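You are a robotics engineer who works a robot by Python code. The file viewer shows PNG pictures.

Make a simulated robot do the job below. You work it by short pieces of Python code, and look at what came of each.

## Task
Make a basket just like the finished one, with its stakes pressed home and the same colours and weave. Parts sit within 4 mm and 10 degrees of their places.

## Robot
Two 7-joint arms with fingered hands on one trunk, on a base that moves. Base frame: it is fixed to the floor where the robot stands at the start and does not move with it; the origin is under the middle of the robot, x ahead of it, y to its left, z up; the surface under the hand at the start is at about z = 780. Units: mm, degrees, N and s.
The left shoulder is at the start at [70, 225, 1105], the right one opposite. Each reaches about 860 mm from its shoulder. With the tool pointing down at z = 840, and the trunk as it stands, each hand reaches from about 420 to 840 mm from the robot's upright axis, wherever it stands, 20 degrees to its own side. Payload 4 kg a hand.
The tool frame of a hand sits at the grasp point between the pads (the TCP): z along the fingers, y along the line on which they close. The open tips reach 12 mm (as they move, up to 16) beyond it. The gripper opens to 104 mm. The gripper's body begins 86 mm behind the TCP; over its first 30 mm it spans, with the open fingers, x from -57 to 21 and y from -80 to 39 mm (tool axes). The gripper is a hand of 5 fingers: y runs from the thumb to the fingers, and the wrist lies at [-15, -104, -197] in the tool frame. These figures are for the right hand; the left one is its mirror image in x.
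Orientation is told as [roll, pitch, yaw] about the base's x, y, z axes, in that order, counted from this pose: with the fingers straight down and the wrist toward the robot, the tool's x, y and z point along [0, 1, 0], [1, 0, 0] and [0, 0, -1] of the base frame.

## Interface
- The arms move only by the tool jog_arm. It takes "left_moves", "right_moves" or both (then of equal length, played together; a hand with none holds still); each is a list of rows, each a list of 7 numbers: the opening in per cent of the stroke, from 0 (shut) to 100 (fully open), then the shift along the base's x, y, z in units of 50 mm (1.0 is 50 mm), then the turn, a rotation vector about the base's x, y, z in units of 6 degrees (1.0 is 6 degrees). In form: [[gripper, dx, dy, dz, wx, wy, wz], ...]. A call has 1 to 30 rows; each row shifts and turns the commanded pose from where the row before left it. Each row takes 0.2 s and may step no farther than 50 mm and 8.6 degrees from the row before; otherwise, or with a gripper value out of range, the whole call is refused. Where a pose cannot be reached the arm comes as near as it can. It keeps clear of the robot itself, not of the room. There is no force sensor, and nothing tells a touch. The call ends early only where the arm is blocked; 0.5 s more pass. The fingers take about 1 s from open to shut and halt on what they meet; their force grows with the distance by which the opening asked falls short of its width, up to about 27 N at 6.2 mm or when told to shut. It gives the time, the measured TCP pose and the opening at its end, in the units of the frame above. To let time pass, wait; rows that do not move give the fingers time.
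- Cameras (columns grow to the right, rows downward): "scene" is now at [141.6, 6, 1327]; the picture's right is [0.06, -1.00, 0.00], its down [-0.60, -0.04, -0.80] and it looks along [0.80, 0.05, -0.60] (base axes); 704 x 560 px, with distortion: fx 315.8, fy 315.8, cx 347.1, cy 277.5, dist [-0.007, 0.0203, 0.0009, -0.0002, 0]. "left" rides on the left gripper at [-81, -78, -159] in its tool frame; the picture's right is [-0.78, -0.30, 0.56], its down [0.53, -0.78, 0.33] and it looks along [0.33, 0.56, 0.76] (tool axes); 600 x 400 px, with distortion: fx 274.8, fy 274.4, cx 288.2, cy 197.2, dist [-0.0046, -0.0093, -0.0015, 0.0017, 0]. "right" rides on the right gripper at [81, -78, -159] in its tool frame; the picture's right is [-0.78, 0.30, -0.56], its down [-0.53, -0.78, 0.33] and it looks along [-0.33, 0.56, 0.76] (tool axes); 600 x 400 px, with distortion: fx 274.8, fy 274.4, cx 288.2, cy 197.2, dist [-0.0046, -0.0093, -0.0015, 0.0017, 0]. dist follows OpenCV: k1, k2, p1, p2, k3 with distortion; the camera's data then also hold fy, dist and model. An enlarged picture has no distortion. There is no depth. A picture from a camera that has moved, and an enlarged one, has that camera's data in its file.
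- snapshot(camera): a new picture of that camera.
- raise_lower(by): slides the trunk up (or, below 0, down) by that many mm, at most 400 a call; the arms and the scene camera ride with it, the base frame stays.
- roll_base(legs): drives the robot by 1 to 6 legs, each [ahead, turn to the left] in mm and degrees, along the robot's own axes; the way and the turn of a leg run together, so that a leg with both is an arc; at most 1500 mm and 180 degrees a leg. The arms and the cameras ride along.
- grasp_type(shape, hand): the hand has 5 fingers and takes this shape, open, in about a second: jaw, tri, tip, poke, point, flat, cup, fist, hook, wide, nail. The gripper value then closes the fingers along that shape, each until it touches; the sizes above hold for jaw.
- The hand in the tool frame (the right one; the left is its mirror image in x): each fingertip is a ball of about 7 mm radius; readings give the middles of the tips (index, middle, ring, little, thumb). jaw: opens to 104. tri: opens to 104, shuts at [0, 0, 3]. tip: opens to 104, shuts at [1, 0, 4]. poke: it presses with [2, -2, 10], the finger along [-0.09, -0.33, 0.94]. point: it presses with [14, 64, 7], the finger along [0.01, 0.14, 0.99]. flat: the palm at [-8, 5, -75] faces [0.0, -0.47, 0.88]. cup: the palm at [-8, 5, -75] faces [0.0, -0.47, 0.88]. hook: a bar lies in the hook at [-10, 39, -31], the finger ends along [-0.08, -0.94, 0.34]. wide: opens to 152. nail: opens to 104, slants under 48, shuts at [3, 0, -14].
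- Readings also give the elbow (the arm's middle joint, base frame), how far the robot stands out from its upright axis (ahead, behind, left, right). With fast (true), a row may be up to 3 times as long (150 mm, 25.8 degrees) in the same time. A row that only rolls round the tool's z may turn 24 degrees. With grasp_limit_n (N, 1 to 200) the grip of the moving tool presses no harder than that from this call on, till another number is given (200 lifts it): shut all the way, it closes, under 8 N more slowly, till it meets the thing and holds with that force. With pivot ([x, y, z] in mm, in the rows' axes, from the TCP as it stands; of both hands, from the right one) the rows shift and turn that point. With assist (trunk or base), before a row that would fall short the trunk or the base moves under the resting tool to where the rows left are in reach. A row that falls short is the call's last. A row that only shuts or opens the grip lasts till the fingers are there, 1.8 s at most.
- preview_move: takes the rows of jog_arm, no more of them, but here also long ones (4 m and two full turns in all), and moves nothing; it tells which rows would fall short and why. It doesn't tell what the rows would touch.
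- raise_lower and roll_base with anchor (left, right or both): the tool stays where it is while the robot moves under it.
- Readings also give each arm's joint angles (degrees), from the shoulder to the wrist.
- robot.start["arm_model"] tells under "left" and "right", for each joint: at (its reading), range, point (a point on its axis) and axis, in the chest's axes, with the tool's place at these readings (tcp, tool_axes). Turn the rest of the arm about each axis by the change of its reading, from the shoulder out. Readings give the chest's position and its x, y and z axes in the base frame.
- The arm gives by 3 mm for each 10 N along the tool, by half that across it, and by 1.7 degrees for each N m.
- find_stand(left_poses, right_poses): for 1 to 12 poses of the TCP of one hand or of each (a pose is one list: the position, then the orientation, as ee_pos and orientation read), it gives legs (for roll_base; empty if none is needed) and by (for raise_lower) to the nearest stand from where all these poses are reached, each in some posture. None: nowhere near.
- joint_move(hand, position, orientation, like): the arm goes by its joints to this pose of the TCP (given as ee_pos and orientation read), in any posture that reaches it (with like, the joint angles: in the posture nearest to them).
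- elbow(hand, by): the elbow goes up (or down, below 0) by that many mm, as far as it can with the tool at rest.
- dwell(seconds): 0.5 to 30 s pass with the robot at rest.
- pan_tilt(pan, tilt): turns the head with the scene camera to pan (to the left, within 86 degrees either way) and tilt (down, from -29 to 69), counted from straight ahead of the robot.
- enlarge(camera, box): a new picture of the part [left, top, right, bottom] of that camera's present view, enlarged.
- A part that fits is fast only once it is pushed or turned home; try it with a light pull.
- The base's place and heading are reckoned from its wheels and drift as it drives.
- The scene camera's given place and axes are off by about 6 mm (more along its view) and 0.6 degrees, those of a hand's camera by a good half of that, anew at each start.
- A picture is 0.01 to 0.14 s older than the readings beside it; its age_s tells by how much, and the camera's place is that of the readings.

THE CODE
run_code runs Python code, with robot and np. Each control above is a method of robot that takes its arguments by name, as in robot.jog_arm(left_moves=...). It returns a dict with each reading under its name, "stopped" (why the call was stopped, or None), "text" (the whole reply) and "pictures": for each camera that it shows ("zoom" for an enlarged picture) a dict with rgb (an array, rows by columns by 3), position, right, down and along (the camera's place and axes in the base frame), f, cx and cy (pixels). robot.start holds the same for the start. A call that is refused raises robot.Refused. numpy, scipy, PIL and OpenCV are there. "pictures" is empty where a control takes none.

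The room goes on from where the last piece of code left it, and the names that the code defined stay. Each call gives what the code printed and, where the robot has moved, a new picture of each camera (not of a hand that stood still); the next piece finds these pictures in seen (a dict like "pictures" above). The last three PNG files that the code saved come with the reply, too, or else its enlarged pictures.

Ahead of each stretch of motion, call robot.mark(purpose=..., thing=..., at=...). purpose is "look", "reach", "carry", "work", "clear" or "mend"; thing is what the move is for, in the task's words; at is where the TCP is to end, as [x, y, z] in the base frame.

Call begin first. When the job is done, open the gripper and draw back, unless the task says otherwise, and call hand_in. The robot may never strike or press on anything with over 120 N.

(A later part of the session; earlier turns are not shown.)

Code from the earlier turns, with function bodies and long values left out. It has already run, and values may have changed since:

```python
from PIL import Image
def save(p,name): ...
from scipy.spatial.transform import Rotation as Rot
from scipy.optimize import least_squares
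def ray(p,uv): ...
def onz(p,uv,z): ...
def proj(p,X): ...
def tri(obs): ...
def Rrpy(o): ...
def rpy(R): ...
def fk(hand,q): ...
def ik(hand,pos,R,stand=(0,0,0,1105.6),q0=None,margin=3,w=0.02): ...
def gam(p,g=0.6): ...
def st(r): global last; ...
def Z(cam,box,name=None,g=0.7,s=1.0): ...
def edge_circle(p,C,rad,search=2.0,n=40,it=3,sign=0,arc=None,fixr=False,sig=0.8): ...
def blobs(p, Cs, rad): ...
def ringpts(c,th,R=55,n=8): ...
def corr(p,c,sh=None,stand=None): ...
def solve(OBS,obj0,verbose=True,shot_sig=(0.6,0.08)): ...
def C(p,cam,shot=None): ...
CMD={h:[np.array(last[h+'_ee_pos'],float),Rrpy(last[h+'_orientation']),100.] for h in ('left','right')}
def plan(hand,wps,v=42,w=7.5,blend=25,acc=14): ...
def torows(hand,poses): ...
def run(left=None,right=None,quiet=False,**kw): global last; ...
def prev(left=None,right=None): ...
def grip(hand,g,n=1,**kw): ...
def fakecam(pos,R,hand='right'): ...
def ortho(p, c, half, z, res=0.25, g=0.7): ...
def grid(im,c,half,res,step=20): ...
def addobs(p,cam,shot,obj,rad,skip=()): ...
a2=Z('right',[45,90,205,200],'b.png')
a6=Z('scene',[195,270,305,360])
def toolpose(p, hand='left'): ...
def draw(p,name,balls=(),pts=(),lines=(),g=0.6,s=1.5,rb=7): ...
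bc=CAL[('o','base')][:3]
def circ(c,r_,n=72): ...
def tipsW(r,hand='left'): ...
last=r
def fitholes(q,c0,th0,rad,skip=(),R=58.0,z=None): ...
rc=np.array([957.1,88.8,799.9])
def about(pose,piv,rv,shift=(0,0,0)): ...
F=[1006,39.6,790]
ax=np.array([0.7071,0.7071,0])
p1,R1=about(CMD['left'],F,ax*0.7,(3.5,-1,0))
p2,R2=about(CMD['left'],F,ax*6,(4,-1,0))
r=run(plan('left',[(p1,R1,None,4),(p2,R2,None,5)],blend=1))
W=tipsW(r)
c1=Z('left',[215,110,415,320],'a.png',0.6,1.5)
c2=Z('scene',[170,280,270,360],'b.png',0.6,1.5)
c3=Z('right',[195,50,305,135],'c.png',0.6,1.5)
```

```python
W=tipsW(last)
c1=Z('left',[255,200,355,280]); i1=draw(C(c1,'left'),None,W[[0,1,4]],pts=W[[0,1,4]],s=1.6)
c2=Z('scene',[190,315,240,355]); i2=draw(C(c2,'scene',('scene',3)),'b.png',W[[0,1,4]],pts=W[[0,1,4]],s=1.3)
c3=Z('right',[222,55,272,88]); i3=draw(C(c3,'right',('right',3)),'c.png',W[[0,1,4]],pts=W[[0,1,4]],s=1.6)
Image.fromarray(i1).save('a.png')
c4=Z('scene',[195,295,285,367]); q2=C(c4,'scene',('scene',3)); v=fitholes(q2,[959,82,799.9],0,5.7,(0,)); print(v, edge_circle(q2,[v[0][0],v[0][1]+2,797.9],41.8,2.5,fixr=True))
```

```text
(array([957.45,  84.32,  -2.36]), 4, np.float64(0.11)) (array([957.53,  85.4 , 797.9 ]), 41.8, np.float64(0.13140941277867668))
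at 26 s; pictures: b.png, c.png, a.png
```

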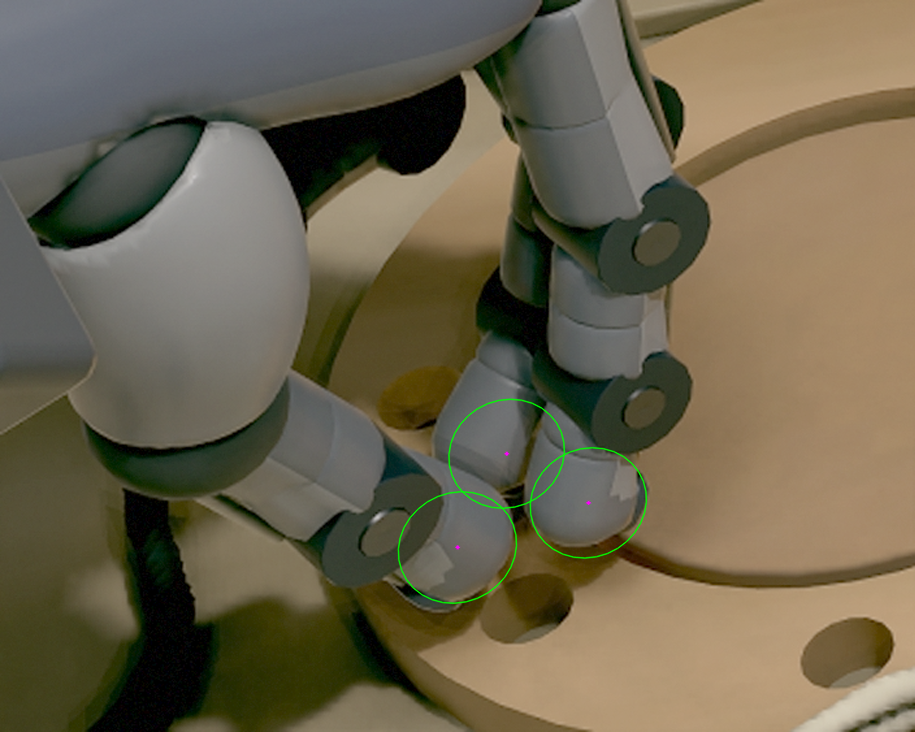

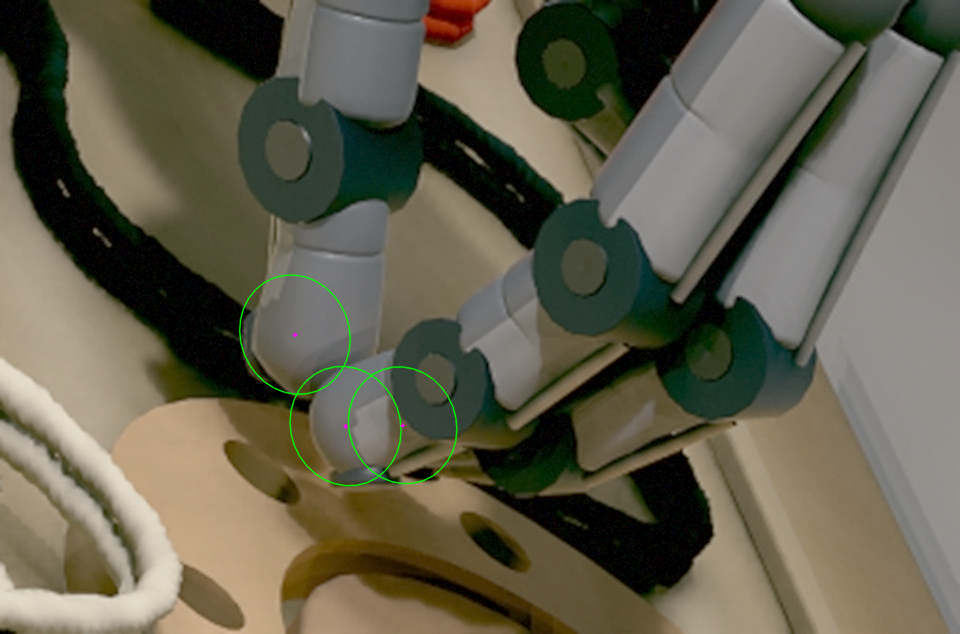

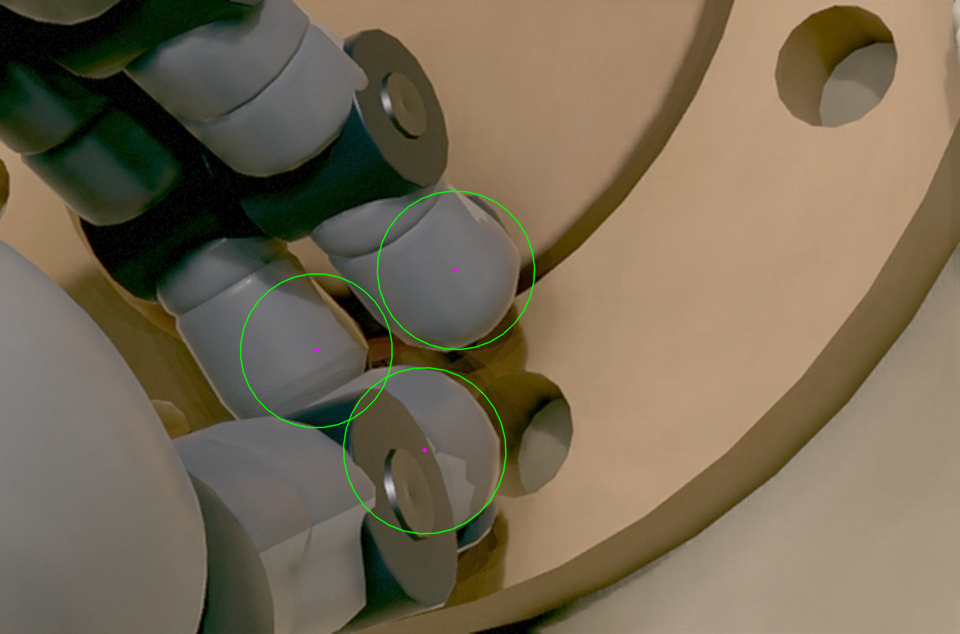

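```python
Rp=Rrpy([0,-15,-65]); th=np.array([0,-30,3.])
T=lambda p: np.array(p,float)-Rp@th
robot.mark(purpose='mend',thing='rim',at=T([957.5,165,798]).tolist())
r=run(plan('left',[(T([945,160,822]),Rp,44),(T([957.5,165,818]),None,None,14),(T([957.5,165,810]),None,None,8)],blend=8),grasp_limit_n=200)
W=tipsW(r); print(r['left_fingertips'],W[[0,1,4]])
c2=Z('scene',[160,280,270,368]); draw(C(c2,'scene',('scene',3)),'b.png',W[[0,1,4]],rb=6)
c1=Z('left',[215,170,415,340]); draw(C(c1,'left'),'a.png',W[[0,1,4]],rb=6)
```

```text
left t 27.6 rows 8 cmd [969.42 139.44 820.66] [  0. -15. -65.] err [ 0.98 -1.04  0.14] [-0.08  0.18  0.05] w 45.9 q [43.0, 42.4, -27.3, 54.9, 94.2, -61.4, -64.4] elb [613.9, 336.1, 996.3] chest z 1167.6
[[-8.1, 30.0, 3.5], [9.9, 29.8, 3.9], [25.3, -6.6, -54.6], [36.2, -7.5, -62.2], [-0.4, -31.0, 2.2]] [[975.73 107.9  825.21]
 [992.   115.61 824.71]
 [957.57 164.83 810.65]]
at 28 s; pictures: scene, left, b.png, a.png
```

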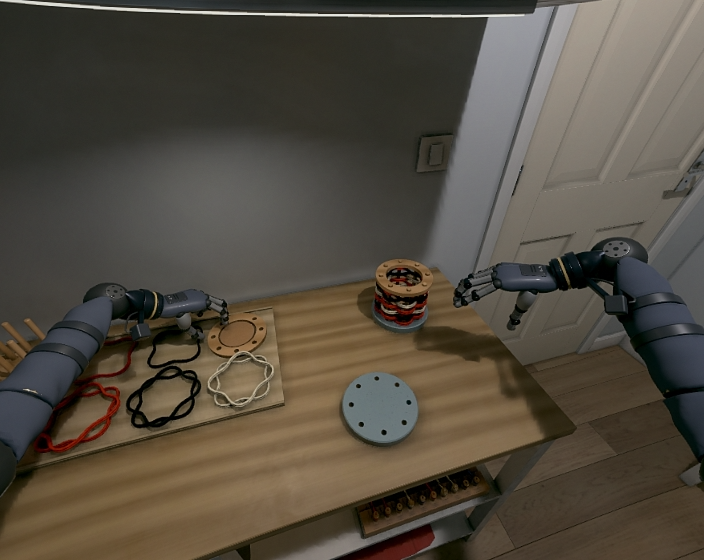

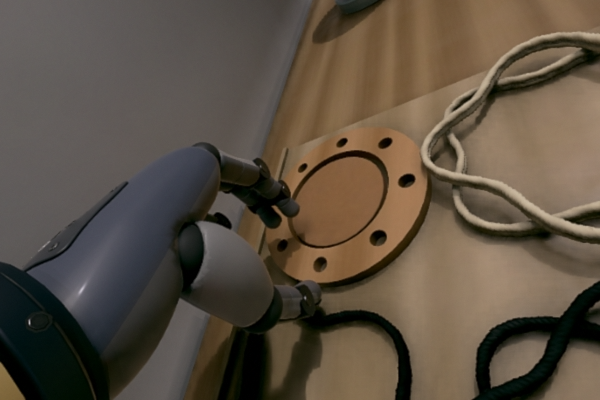

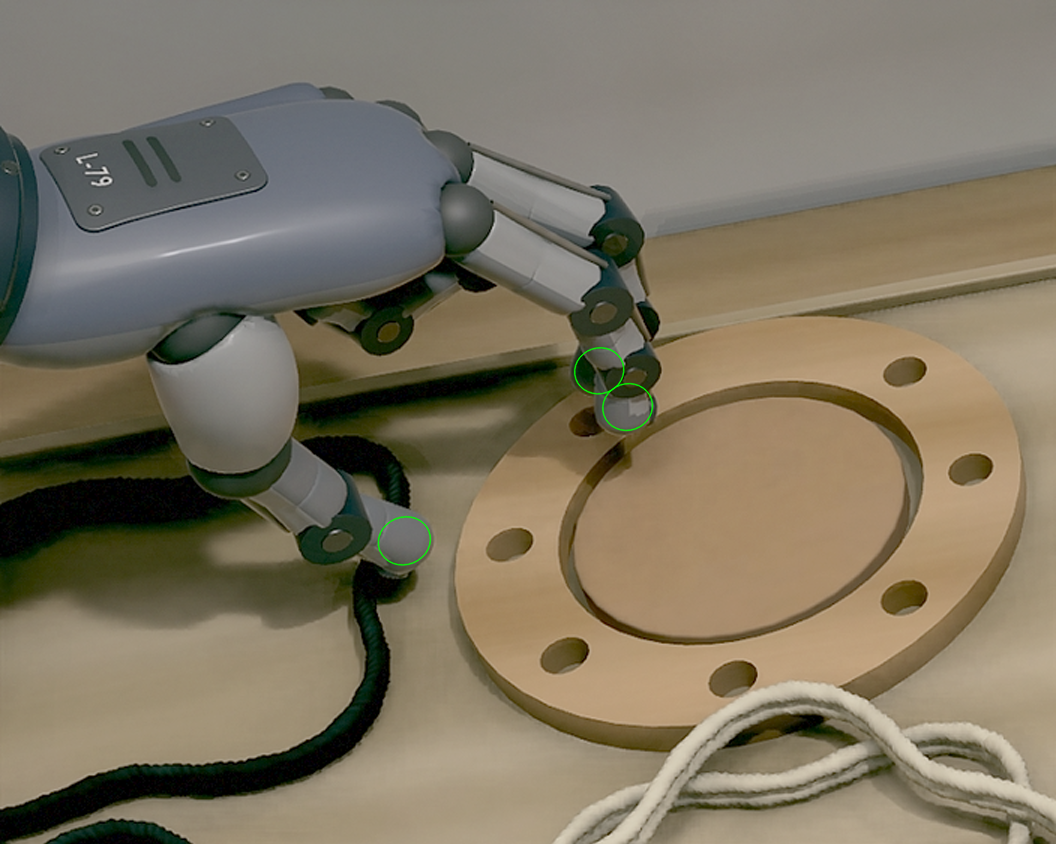

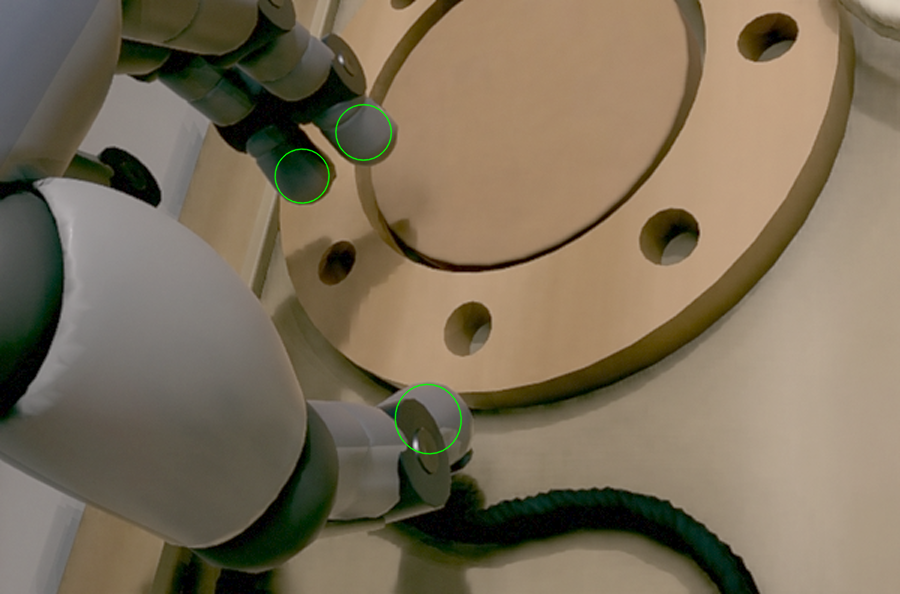

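```python
robot.mark(purpose='mend',thing='rim',at=T([958,85,798]).tolist())
r=run(plan('left',[(T([957.8,163.5,800.5]),None,None,6),(T([957.8,148,798]),None,None,9),(T([957.8,85,798]),None,None,13)],blend=3))
W=tipsW(r); print(W[[0,1,4]])
c4=Z('scene',[205,280,315,368],'a.png',0.6,1.4); q2=C(c4,'scene',('scene',3)); v=fitholes(q2,[958,7,799.9],-2,5.7,(0,)); print(v)
c3=Z('right',[205,60,335,150],'c.png',0.6,1.5)
```

```text
left t 29.8 rows 9 cmd [969.72  59.44 808.66] [  0. -15. -65.] err [ 0.68 -0.84  0.64] [0.05 0.13 0.07] w 46.0 q [45.5, 36.1, -32.7, 56.1, 89.0, -55.4, -57.5] elb [625.5, 300.8, 987.4] chest z 1167.5
[[975.74  28.1  813.65]
 [992.    35.81 813.18]
 [957.57  85.05 799.2 ]]
(array([957.36,  12.45,  -2.9 ]), 7, np.float64(0.1))
at 30 s; pictures: scene, left, a.png, c.png
```

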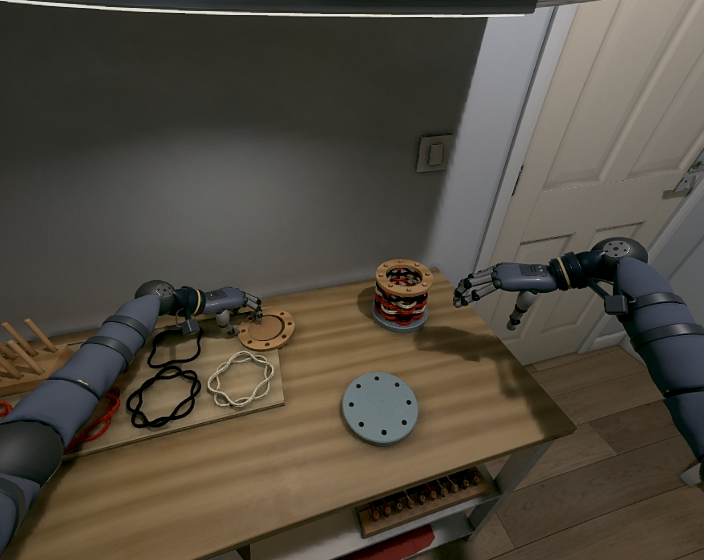

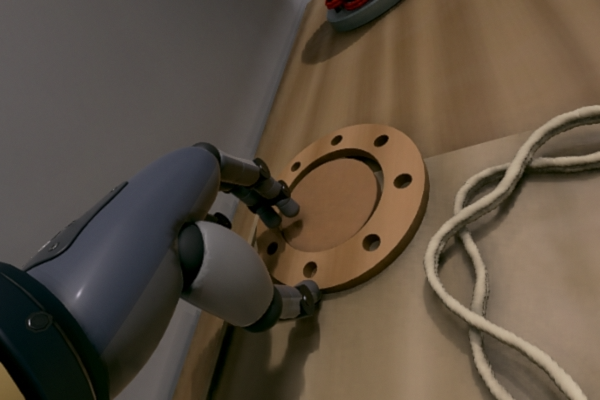

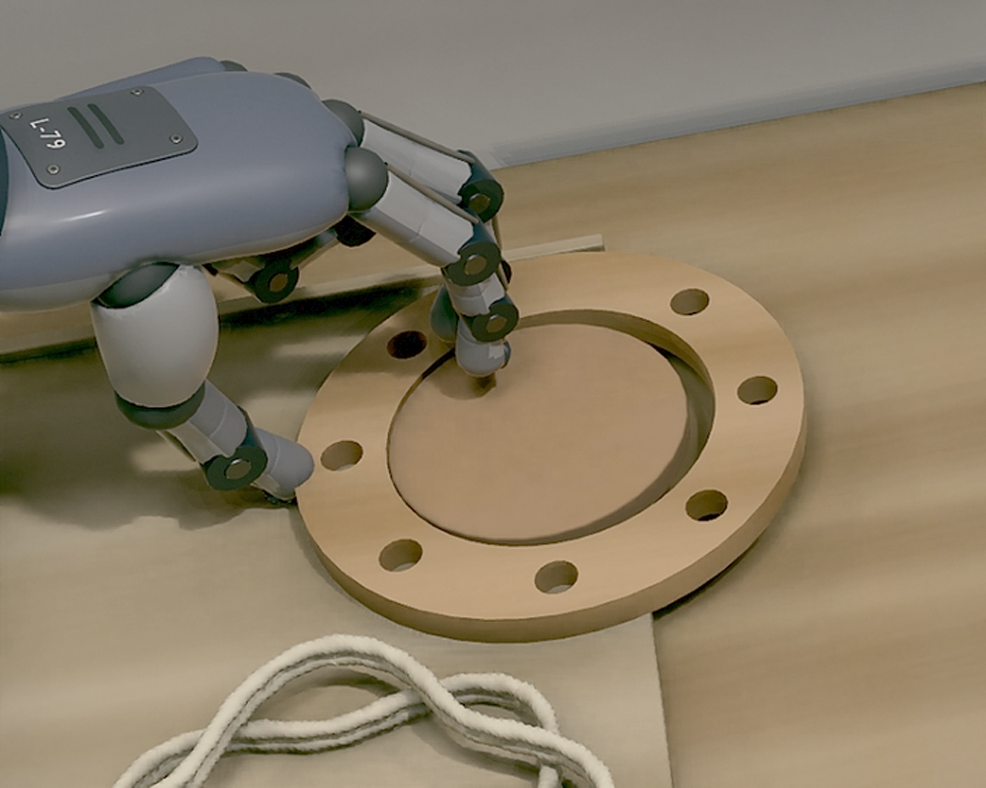

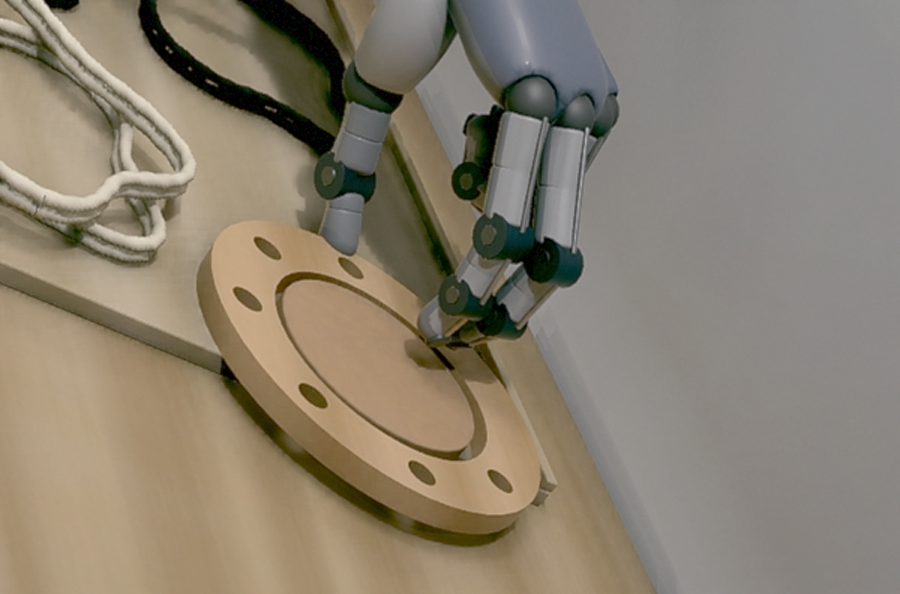

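```python
rc=np.array([957.36,12.45,799.9]); L=[circ(rc,71),circ(rc-[0,0,10],71)]
c2=Z('scene',[220,320,250,344]); draw(C(c2,'scene',('scene',3)),'a.png',W[[4]],pts=W[[4]],lines=L,s=1.3)
c1=Z('left',[275,265,345,330]); draw(C(c1,'left'),'b.png',W[[4]],pts=W[[4]],lines=L,s=1.6)
c3=Z('right',[235,75,272,105]); draw(C(c3,'right',('right',3)),'c.png',W[[4]],pts=W[[4]],lines=L,s=1.6)
```

```text
at 30 s; pictures: a.png, b.png, c.png
```

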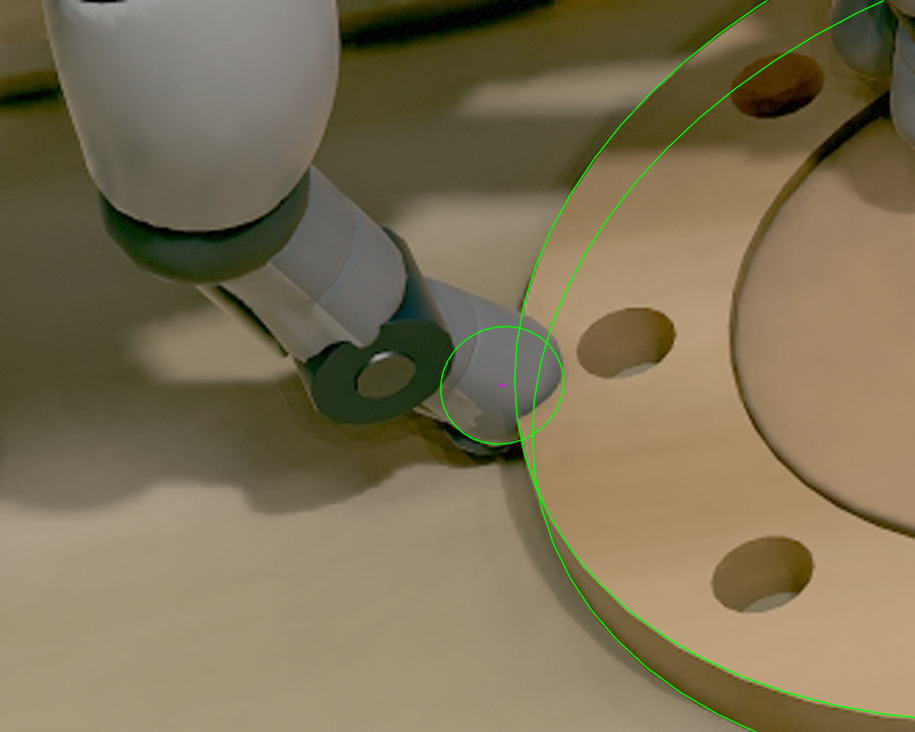

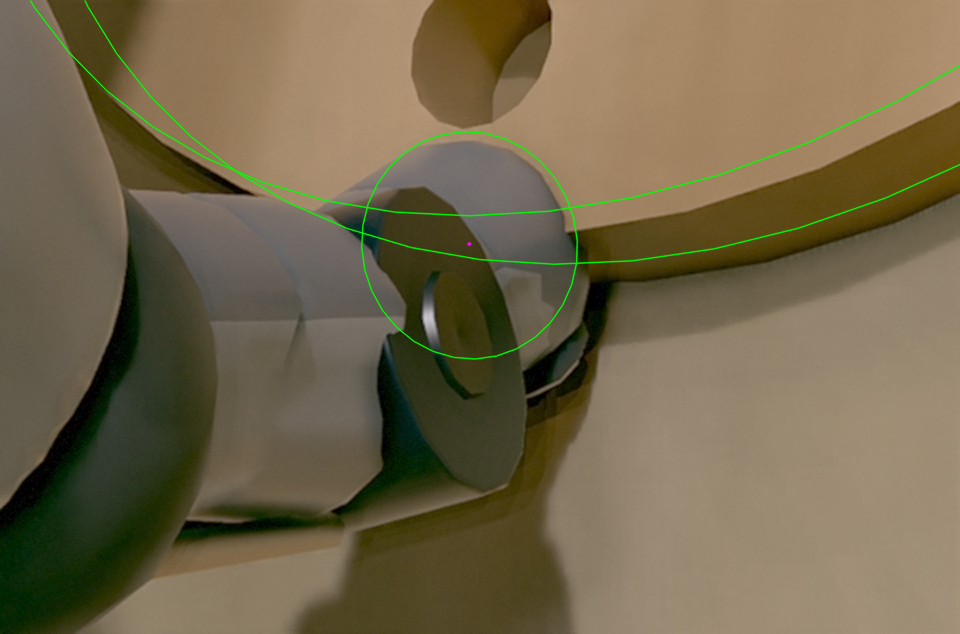

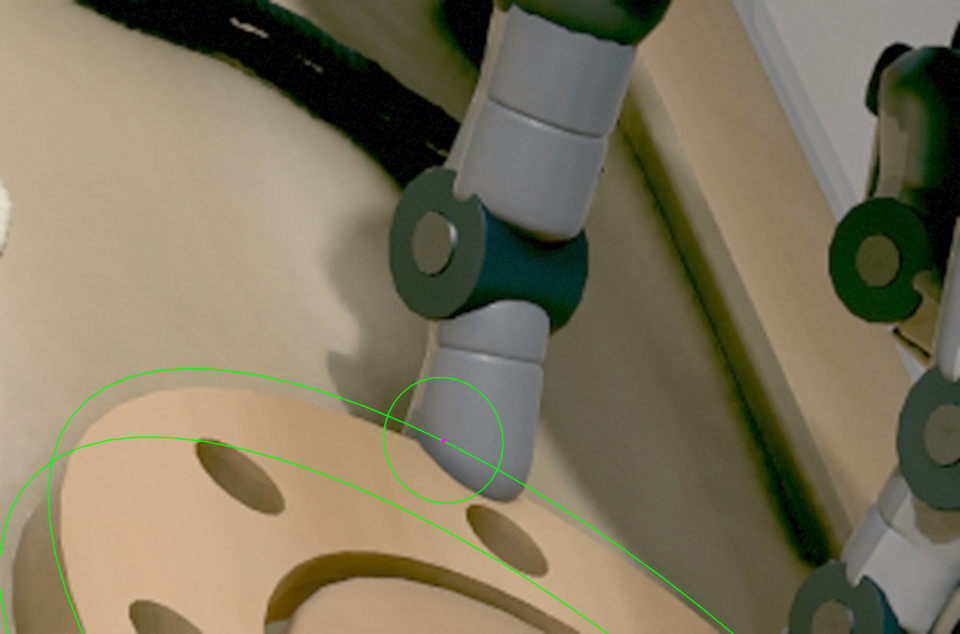

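```python
print(c4['position'],a6['position'],c3['position'],a2['position'],c3['along'],a2['along'])
d1=Z('left',[255,115,440,305]); d2=Z('right',[215,85,335,155]); d3=Z('right',[45,90,205,200]); d4=Z('scene',[320,360,440,456])
print(fitholes(C(d3,'right',('right',3)),bc,-13.1,5.2),fitholes(C(d4,'scene',('scene',3)),bc,-13.1,5.2),bc)
ob=[]
for q in (C(d1,'left'),C(d2,'right',('right',3)),C(c4,'scene',('scene',3))):
    o,b=blobs(q,ringpts(rc,-2.9,58),5.7); print(b[1:],[(k,onz(q,uv,799.9).round(1)[:2]-ringpts(rc,-2.9,58)[k,:2]) for k,uv,_,_ in o]); ob+=[(q,k,uv) for k,uv,_,_ in o if k]
def posefit(ob,c0,th):
    loc=ringpts([0,0,0],0,58)
    f=lambda v: np.concatenate([(proj(q,v[:3]+Rot.from_euler('zxy',[v[5],v[3],v[4]],degrees=True).apply(loc[k]))-uv)/q['f']*np.linalg.norm(q['position']-v[:3]) for q,k,uv in ob])
    s=least_squares(f,np.r_[c0,0,0,th]); return s.x,np.abs(s.fun).max().round(2)
print(posefit(ob,rc,-2.9))
```

```text
[ 365.7  -38.  1389.2] [ 365.7  -38.1 1388.6] [ 595.2 -492.5 1068.5] [ 594.9 -492.3 1068.5] [ 0.68  0.51 -0.53] [ 0.68  0.51 -0.52]
(array([ 681.5 , -194.33,  -13.2 ]), 8, np.float64(0.18)) (array([ 680.54, -193.1 ,  -13.08]), 8, np.float64(0.06)) [ 680.6  -193.06  803.85]
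(np.float64(-2.0), np.float64(2.0)) [(1, array([-1.69,  1.47])), (2, array([-1.49,  1.42])), (3, array([-1.28,  1.62])), (4, array([-1.13,  1.82])), (5, array([-1.23,  2.03])), (6, array([-1.53,  2.08])), (7, array([-1.64,  1.98]))]
(np.float64(0.0), np.float64(-2.0)) []
(np.float64(0.0), np.float64(-1.0)) [(1, array([0.01, 0.07])), (2, array([0.01, 0.12])), (3, array([0.02, 0.02])), (4, array([-0.03,  0.02])), (5, array([-0.03, -0.07])), (6, array([-0.03, -0.02])), (7, array([ 0.06, -0.02]))]
(array([957.37,  12.77, 798.94,  -0.22,  -0.2 ,  -2.93]), np.float64(0.95))
at 30 s; pictures: 115_zoom.png, 116_zoom.png, 117_zoom.png
```

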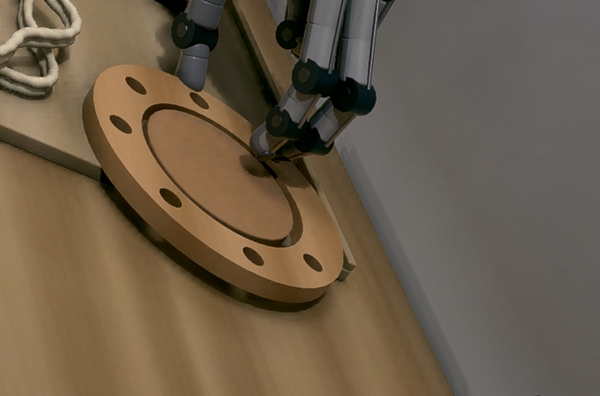

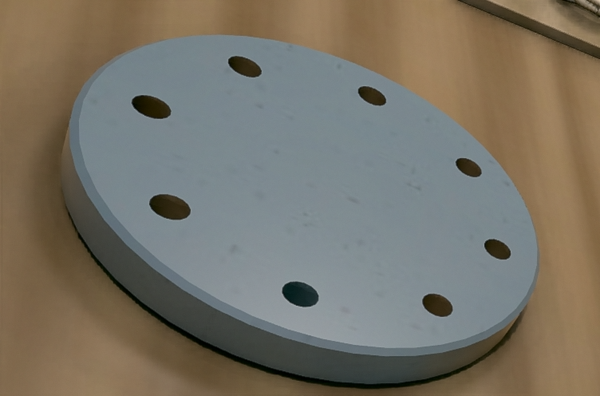

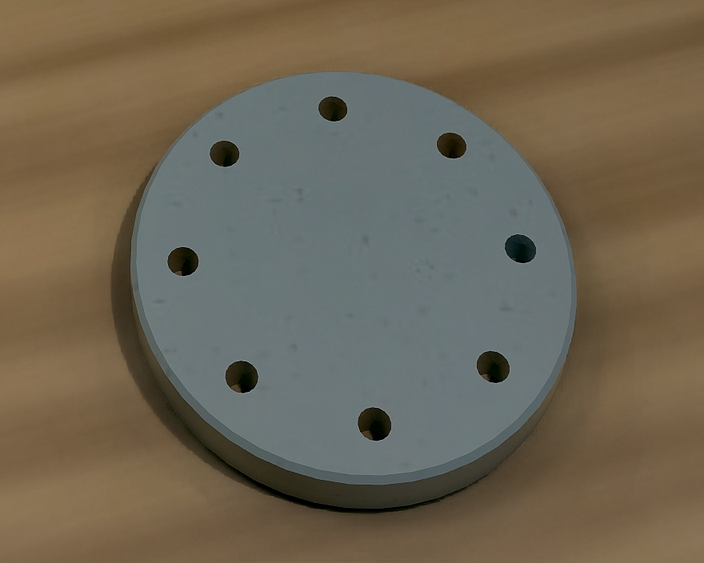

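```python
print(onz(q2,np.array([(654,620),(672,786)])/1.4,789.9))
robot.mark(purpose='mend',thing='rim',at=T([958,10,797.5]).tolist())
r=run(plan('left',[(T([957.8,10,797.5]),None,None,9)]))
W=tipsW(r); print(W[[0,1,4]])
c4=Z('scene',[225,275,335,363],'a.png',0.6,1.4)
c3=Z('right',[215,75,345,165],'c.png',0.6,1.5); d1=Z('left',[255,115,440,305],'b.png',0.6,1.5)
```

```text
[[886.15  -8.2  789.9 ]
 [830.96  -7.39 789.9 ]]
left t 32.0 rows 9 cmd [969.72 -15.56 808.16] [ -0. -15. -65.] err [-0.12 -0.94  1.54] [0.01 0.22 0.05] w 45.9 q [48.7, 28.9, -36.3, 54.8, 82.4, -51.9, -50.9] elb [638.4, 257.9, 984.3] chest z 1167.4
[[974.93 -47.   814.06]
 [991.2  -39.3  813.56]
 [956.76   9.94 799.6 ]]
at 32 s; pictures: scene, left, a.png, c.png, b.png
```

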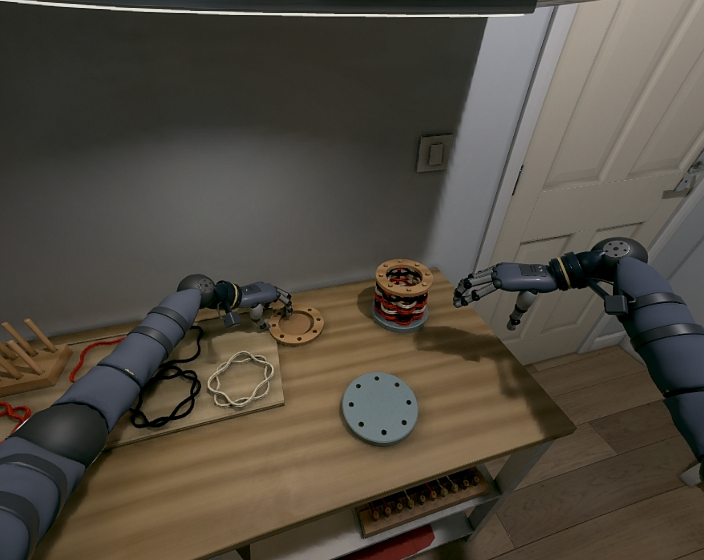

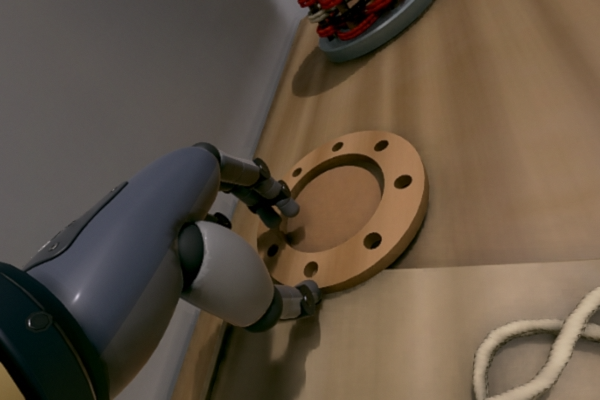

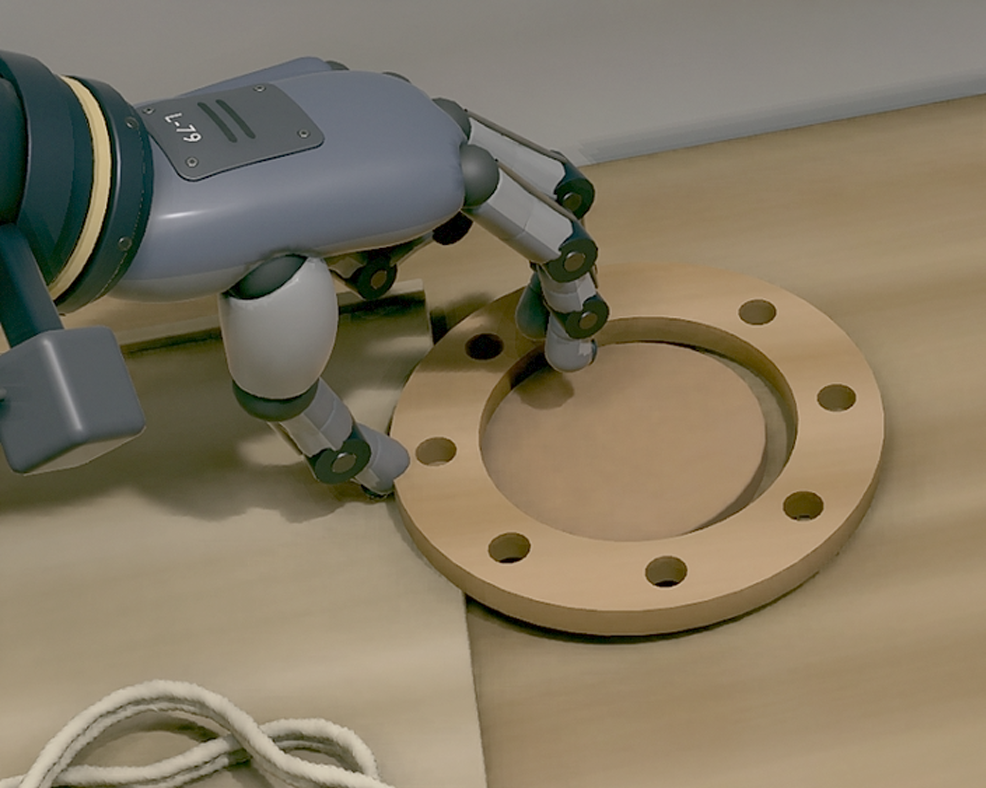

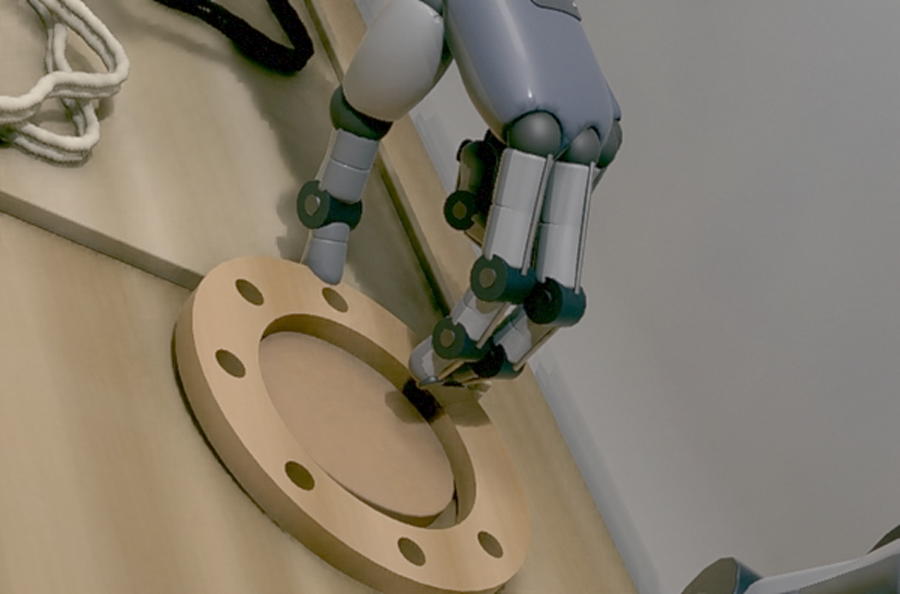

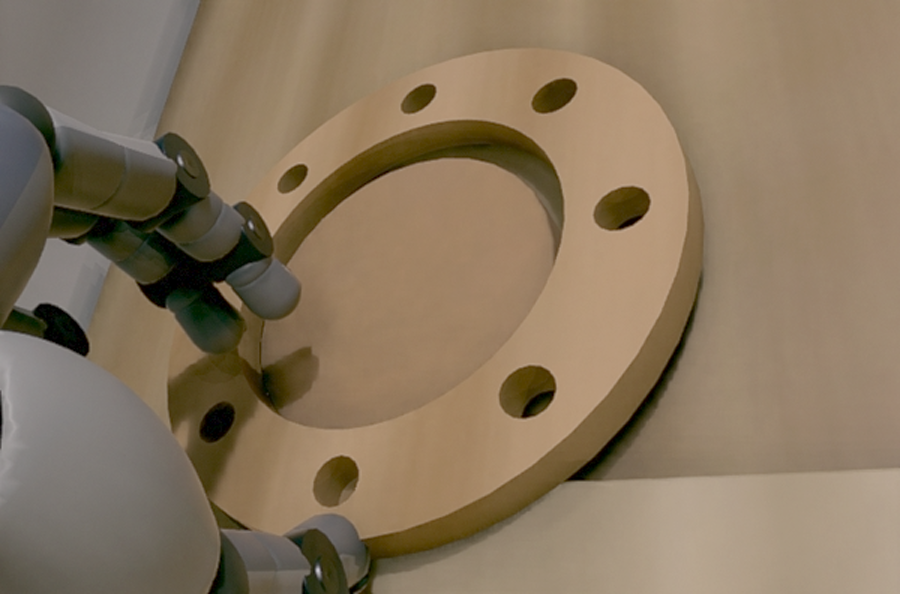

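```python
rc=np.array([957,-62,796.]); ob=[]
for q in (C(d1,'left'),C(c3,'right',('right',3)),C(c4,'scene',('scene',3))):
    Cs=ringpts(rc,-3,58); Cs[:,2]+=(Cs[:,1]+62)*0.065
    o,b=blobs(q,Cs,5.7); print(b[1:],[k for k,_,_,_ in o]); ob+=[(q,k,uv) for k,uv,_,_ in o if k]
v,e=posefit(ob,rc,-3); print(v,e); rc=v[:3]
print(edge_circle(C(c4,'scene',('scene',3)),[957,-58,790],41.8,2.5,fixr=True,arc=(-150,30)))
u=np.array([np.cos(np.radians(110)),np.sin(np.radians(110)),0]); G=rc+57*u; G[2]=799.3; print(G)
robot.mark(purpose='reach',thing='rim',at=G.tolist())
mid_=(G+CMD['left'][0])/2+[0,6,1]
r=run(plan('left',[(mid_,[0,-7.5,-67.5],40,12),(G,[0,0,-70],36,10)],blend=10))
W=tipsW(r); print(W[[0,1,4]], np.linalg.norm(W[:,:2]-rc[:2],axis=1))
```

```text
(np.float64(0.0), np.float64(-1.0)) [1, 2, 3, 4]
(np.float64(2.0), np.float64(-4.0)) []
(np.float64(1.0), np.float64(-2.0)) [1, 2, 3, 4, 5, 6, 7]
[958.16 -63.22 795.29   3.35  -0.33  -1.02] 0.83
(array([957.59, -57.59, 790.  ]), 41.8, np.float64(0.16779247725972368))
[938.67  -9.66 799.3 ]
left t 33.2 rows 4 cmd [938.67  -9.66 799.3 ] [  0.   0. -70.] err [ 1.83 -0.44  0.  ] [0.19 0.07 0.  ] w 36.8 q [53.7, 28.7, -44.5, 56.3, 74.0, -62.5, -42.4] elb [650.6, 247.0, 1002.9] chest z 1167.5
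[[941.72 -36.25 795.61]
 [957.6  -31.64 795.01]
 [931.39  14.05 796.29]] [31.59 31.59 67.91 73.66 81.78]
at 33 s; pictures: scene, left
```

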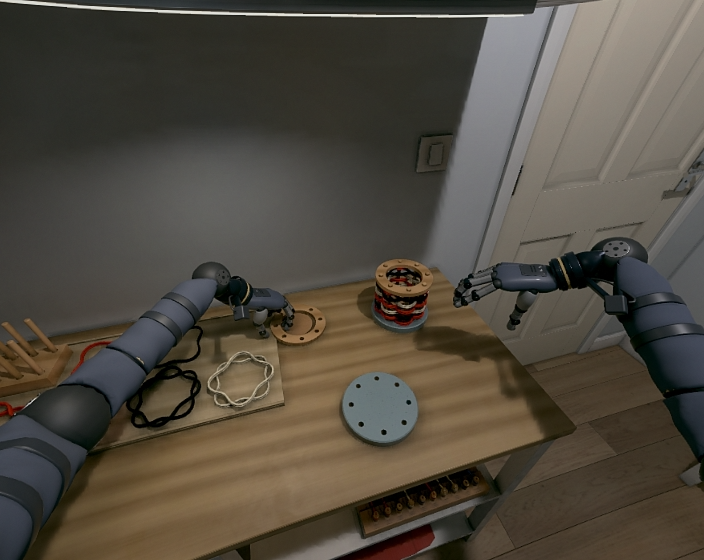

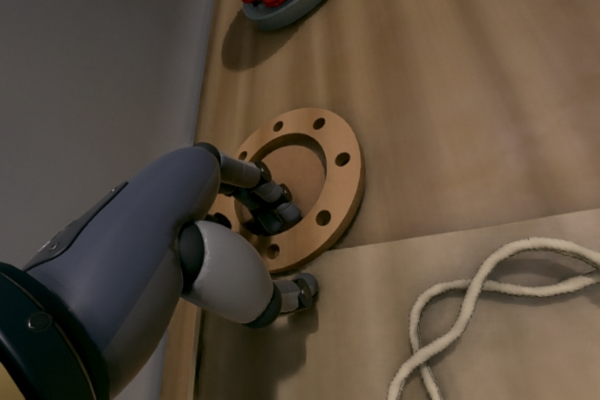

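```python
r=grip('left',0,grasp_limit_n=20); print(r['left_fingertips'])
robot.mark(purpose='carry',thing='rim',at=[938,-10,825])
r=run(plan('left',[(CMD['left'][0]+[0,0,25],[0,-4,-70],None,7)])); print(r['left_fingertips'])
c4=Z('scene',[235,270,345,358],'a.png',0.6,1.4)
c3=Z('right',[215,75,345,165],'c.png',0.6,1.5); d1=Z('left',[205,90,400,290],'b.png',0.6,1.5)
```

```text
left t 34.5 rows 1 cmd [938.67  -9.66 799.3 ] [  0.   0. -70.] err [ 2.63 -0.94  0.8 ] [0.06 0.13 0.  ] w 18.6 q [53.7, 28.7, -44.5, 56.2, 74.1, -62.6, -42.4] elb [650.6, 247.0, 1002.9] chest z 1167.5
[[-9.7, 12.4, 5.1], [7.7, 17.5, 3.8], [25.3, -6.6, -54.6], [36.2, -7.5, -62.2], [0.1, -20.7, 3.7]]
left t 35.9 rows 4 cmd [938.67  -9.66 824.3 ] [  0.  -4. -70.] err [-0.07  0.16 -0.1 ] [ 0.21  0.29 -0.11] w 16.4 q [52.4, 31.1, -42.1, 61.1, 76.1, -62.3, -41.8] elb [645.8, 262.4, 1001.5] chest z 1167.5
[[-6.9, 12.9, 4.4], [8.6, 16.5, 2.3], [24.9, -5.4, -63.8], [36.9, -6.6, -70.2], [0.2, -16.5, 3.4]]
at 36 s; pictures: scene, left, a.png, c.png, b.png
```

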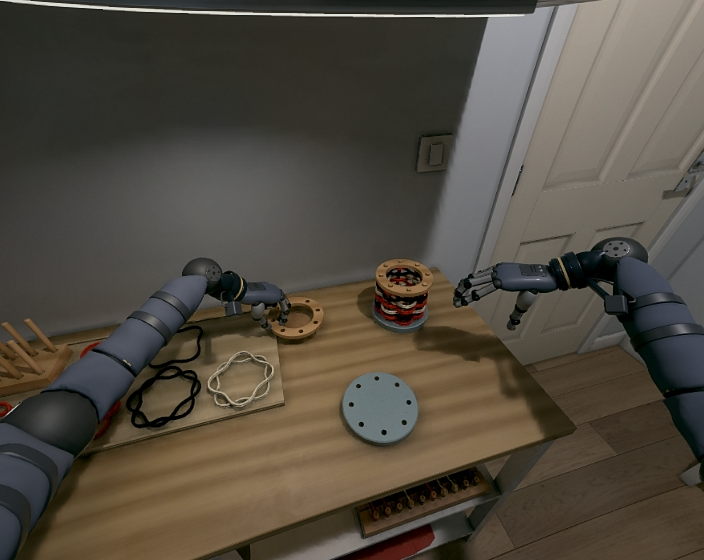

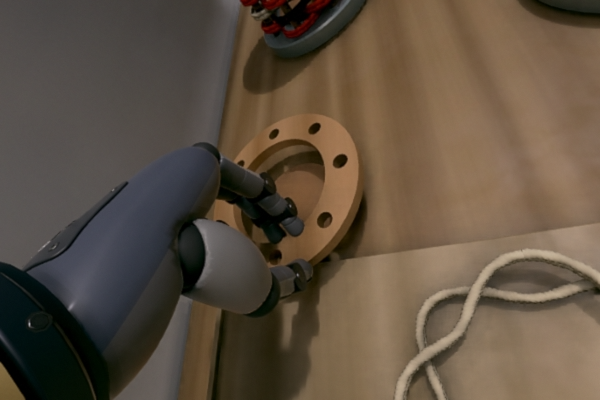

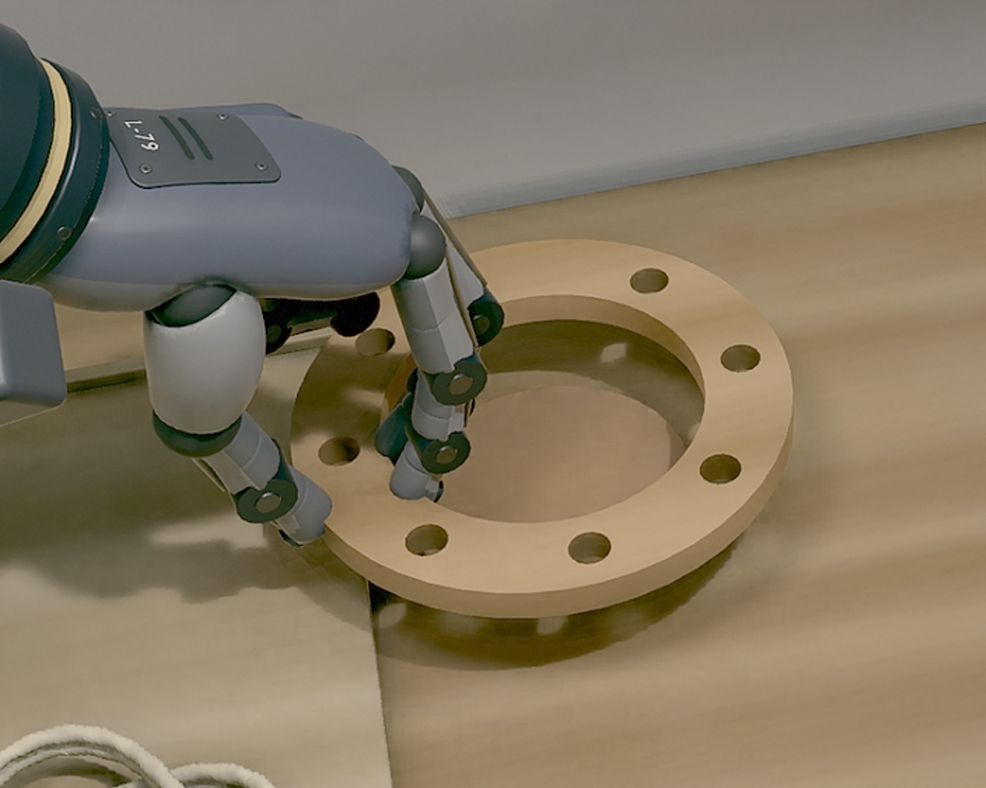

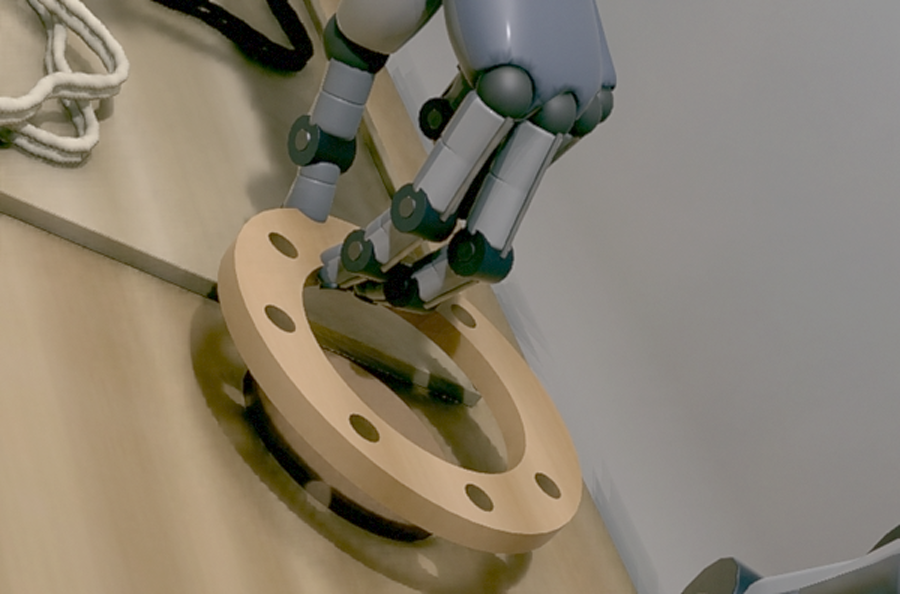

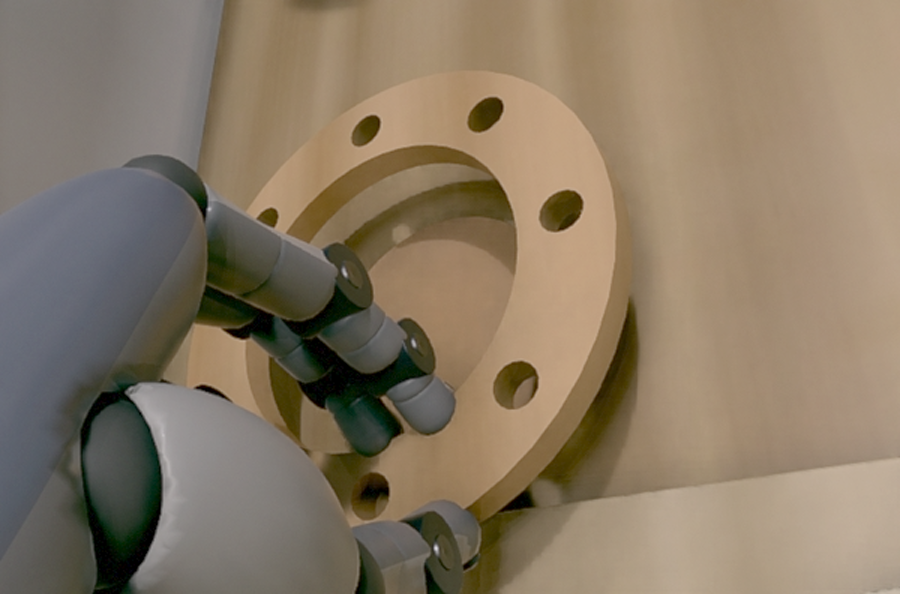

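```python
def rimfit(qs,c0,th,tilt=(0,0),skip=(0,),verbose=True):
    # coarse search per picture, then hole edges in the tilted plane
    loc=ringpts([0,0,0],0,58); v=np.r_[c0,tilt,th].astype(float)
    for it in range(2):
        Rr=Rot.from_euler('zxy',[v[5],v[3],v[4]],degrees=True).as_matrix(); ob=[]
        for q in qs:
            ql=dict(q); ql.update(position=Rr.T@(q['position']-v[:3]),right=Rr.T@q['right'],down=Rr.T@q['down'],along=Rr.T@q['along'])
            o,b=blobs(ql,loc,5.7); ob+=[(q,k,uv) for k,uv,_,_ in o if k not in skip]
            if verbose and it: print([float(x) for x in b[1:]],[k for k,_,_,_ in o])
        v,e=posefit(ob,v[:3],v[5])
    return v,e
v,e=rimfit([C(d1,'left'),C(c3,'right',('right',3)),C(c4,'scene',('scene',3))],[958,-63,822],-1); print(v,e)
```

```text
[-3.0, -5.0] []
[2.0, -2.0] []
[-1.0, -3.0] []
Traceback (most recent call last):
  File "code41", line 13, in <module>
    v,e=rimfit([C(d1,'left'),C(c3,'right',('right',3)),C(c4,'scene',('scene',3))],[958,-63,822],-1); print(v,e)
        ~~~~~~^^^^^^^^^^^^^^^^^^^^^^^^^^^^^^^^^^^^^^^^^^^^^^^^^^^^^^^^^^^^^^^^^^^^^^^^^^^^^^^^^^^^^
  File "code41", line 11, in rimfit
    v,e=posefit(ob,v[:3],v[5])
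        ~~~~~~~^^^^^^^^^^^^^^^
  File "code37", line 11, in posefit
    s=least_squares(f,np.r_[c0,0,0,th]); return s.x,np.abs(s.fun).max().round(2)
  File "code37", line 10, in <lambda>
    f=lambda v: np.concatenate([(proj(q,v[:3]+Rot.from_euler('zxy',[v[5],v[3],v[4]],degrees=True).apply(loc[k]))-uv)/q['f']*np.linalg.norm(q['position']-v[:3]) for q,k,uv in ob])
                ~~~~~~~~~~~~~~^^^^^^^^^^^^^^^^^^^^^^^^^^^^^^^^^^^^^^^^^^^^^^^^^^^^^^^^^^^^^^^^^^^^^^^^^^^^^^^^^^^^^^^^^^^^^^^^^^^^^^^^^^^^^^^^^^^^^^^^^^^^^^^^^^^^^^^^^^^^^^^^^^^^
ValueError: need at least one array to concatenate
at 36 s; pictures: none, as the robot has not moved
```

```python
qs=[C(d1,'left'),C(c3,'right',('right',3)),C(c4,'scene',('scene',3))]
def px(uv,s): return (np.array(uv)+.5)/s-.5
ob=[(qs[2],k,px(uv,1.4)) for k,uv in {1:(375,342),2:(339,451),3:(426,540),4:(589,547),5:(720,468),6:(740,358),7:(649,280)}.items()]
ob+=[(qs[0],k,px(uv,1.5)) for k,uv in {2:(371,496),3:(515,384),4:(561,210),5:(485,114),6:(366,130)}.items()]
ob+=[(qs[1],k,px(uv,1.5)) for k,uv in {3:(283,245),4:(280,319),5:(364,427),6:(479,497),7:(547,485)}.items()]
v,e=posefit(ob,[958,-63,822],-1); print(v,e)
print(posefit([o for o in ob if o[0] is qs[2]],[958,-63,822],-1),posefit([o for o in ob if o[0] is qs[0]],[958,-63,822],-1))
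```

```text
[958.19 -64.55 821.32   0.51  -0.67   4.37] 1.77
(array([957.14, -64.05, 822.88,   0.52,  -0.39,   4.13]), np.float64(0.14)) (array([956.33, -64.03, 821.5 ,   0.56,  -0.16,   4.12]), np.float64(0.12))
at 36 s; pictures: none, as the robot has not moved
```

```python
robot.mark(purpose='carry',thing='rim',at=[861,-125.5,794.8])
r=run(plan('left',[([861,-125.5,818],None,None,30),([861,-125.5,794.8],None,None,7)],blend=14))
r=grip('left',36,grasp_limit_n=200,quiet=True)
dc=np.array([957.6,-57.6,790])
robot.mark(purpose='reach',thing='disc (basket floor)',at=[957.6,-57.6,793])
r=run(plan('left',[([861,-125.5,822],None,36,14),([950,-60,832],[0,0,-15],100,35),([957.6,-57.6,810],None,None,12)],blend=14))
W=tipsW(r); print(r['left_fingertips'],W[[0,1,4]])
c4=Z('scene',[245,280,375,384],'a.png',0.6,1.4); d1=Z('left',[225,150,425,350],'b.png',0.6,1.5); c3=Z('right',[215,75,345,185],'c.png',0.6,1.5)
for q in (C(c4,'scene',('scene',3)),C(d1,'left'),C(c3,'right',('right',3))): print(edge_circle(q,dc,41.8,3,fixr=True))
```

```text
left t 38.4 rows 10 cmd [ 861.  -125.5  794.8] [  0.  -4. -70.] err [ 1.2 -0.6 -0.9] [ 0.21  0.29 -0.11] w 16.2 q [48.6, 23.6, -49.9, 72.3, 62.4, -56.4, -21.5] elb [636.1, 222.2, 973.4] chest z 1166.8
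left t 43.1 rows 14 cmd [957.6 -57.6 810. ] [  0.   0. -15.] err [-0.6 -1.4  0.4] [-0.1   0.03  0.1 ] w 101.3 q [51.8, 20.5, -46.7, 66.8, 25.4, -66.4, 36.8] elb [645.0, 202.7, 984.2] chest z 1167.1
[[-8.4, 56.7, 3.3], [8.7, 58.7, 3.4], [24.8, -6.8, -55.4], [36.2, -9.5, -61.6], [-0.1, -60.7, 2.1]] [[1009.63  -81.7   807.11]
 [1015.96  -65.69  806.98]
 [ 898.31  -43.49  808.3 ]]
(array([959.09, -59.67, 790.  ]), 41.8, np.float64(0.7963655532211895))
(array([958.46, -59.22, 790.  ]), 41.8, np.float64(0.938124918978545))
(array([957.41, -64.26, 790.  ]), 41.8, np.float64(0.27250349696377185))
at 43 s; pictures: scene, left, a.png, b.png, c.png
```

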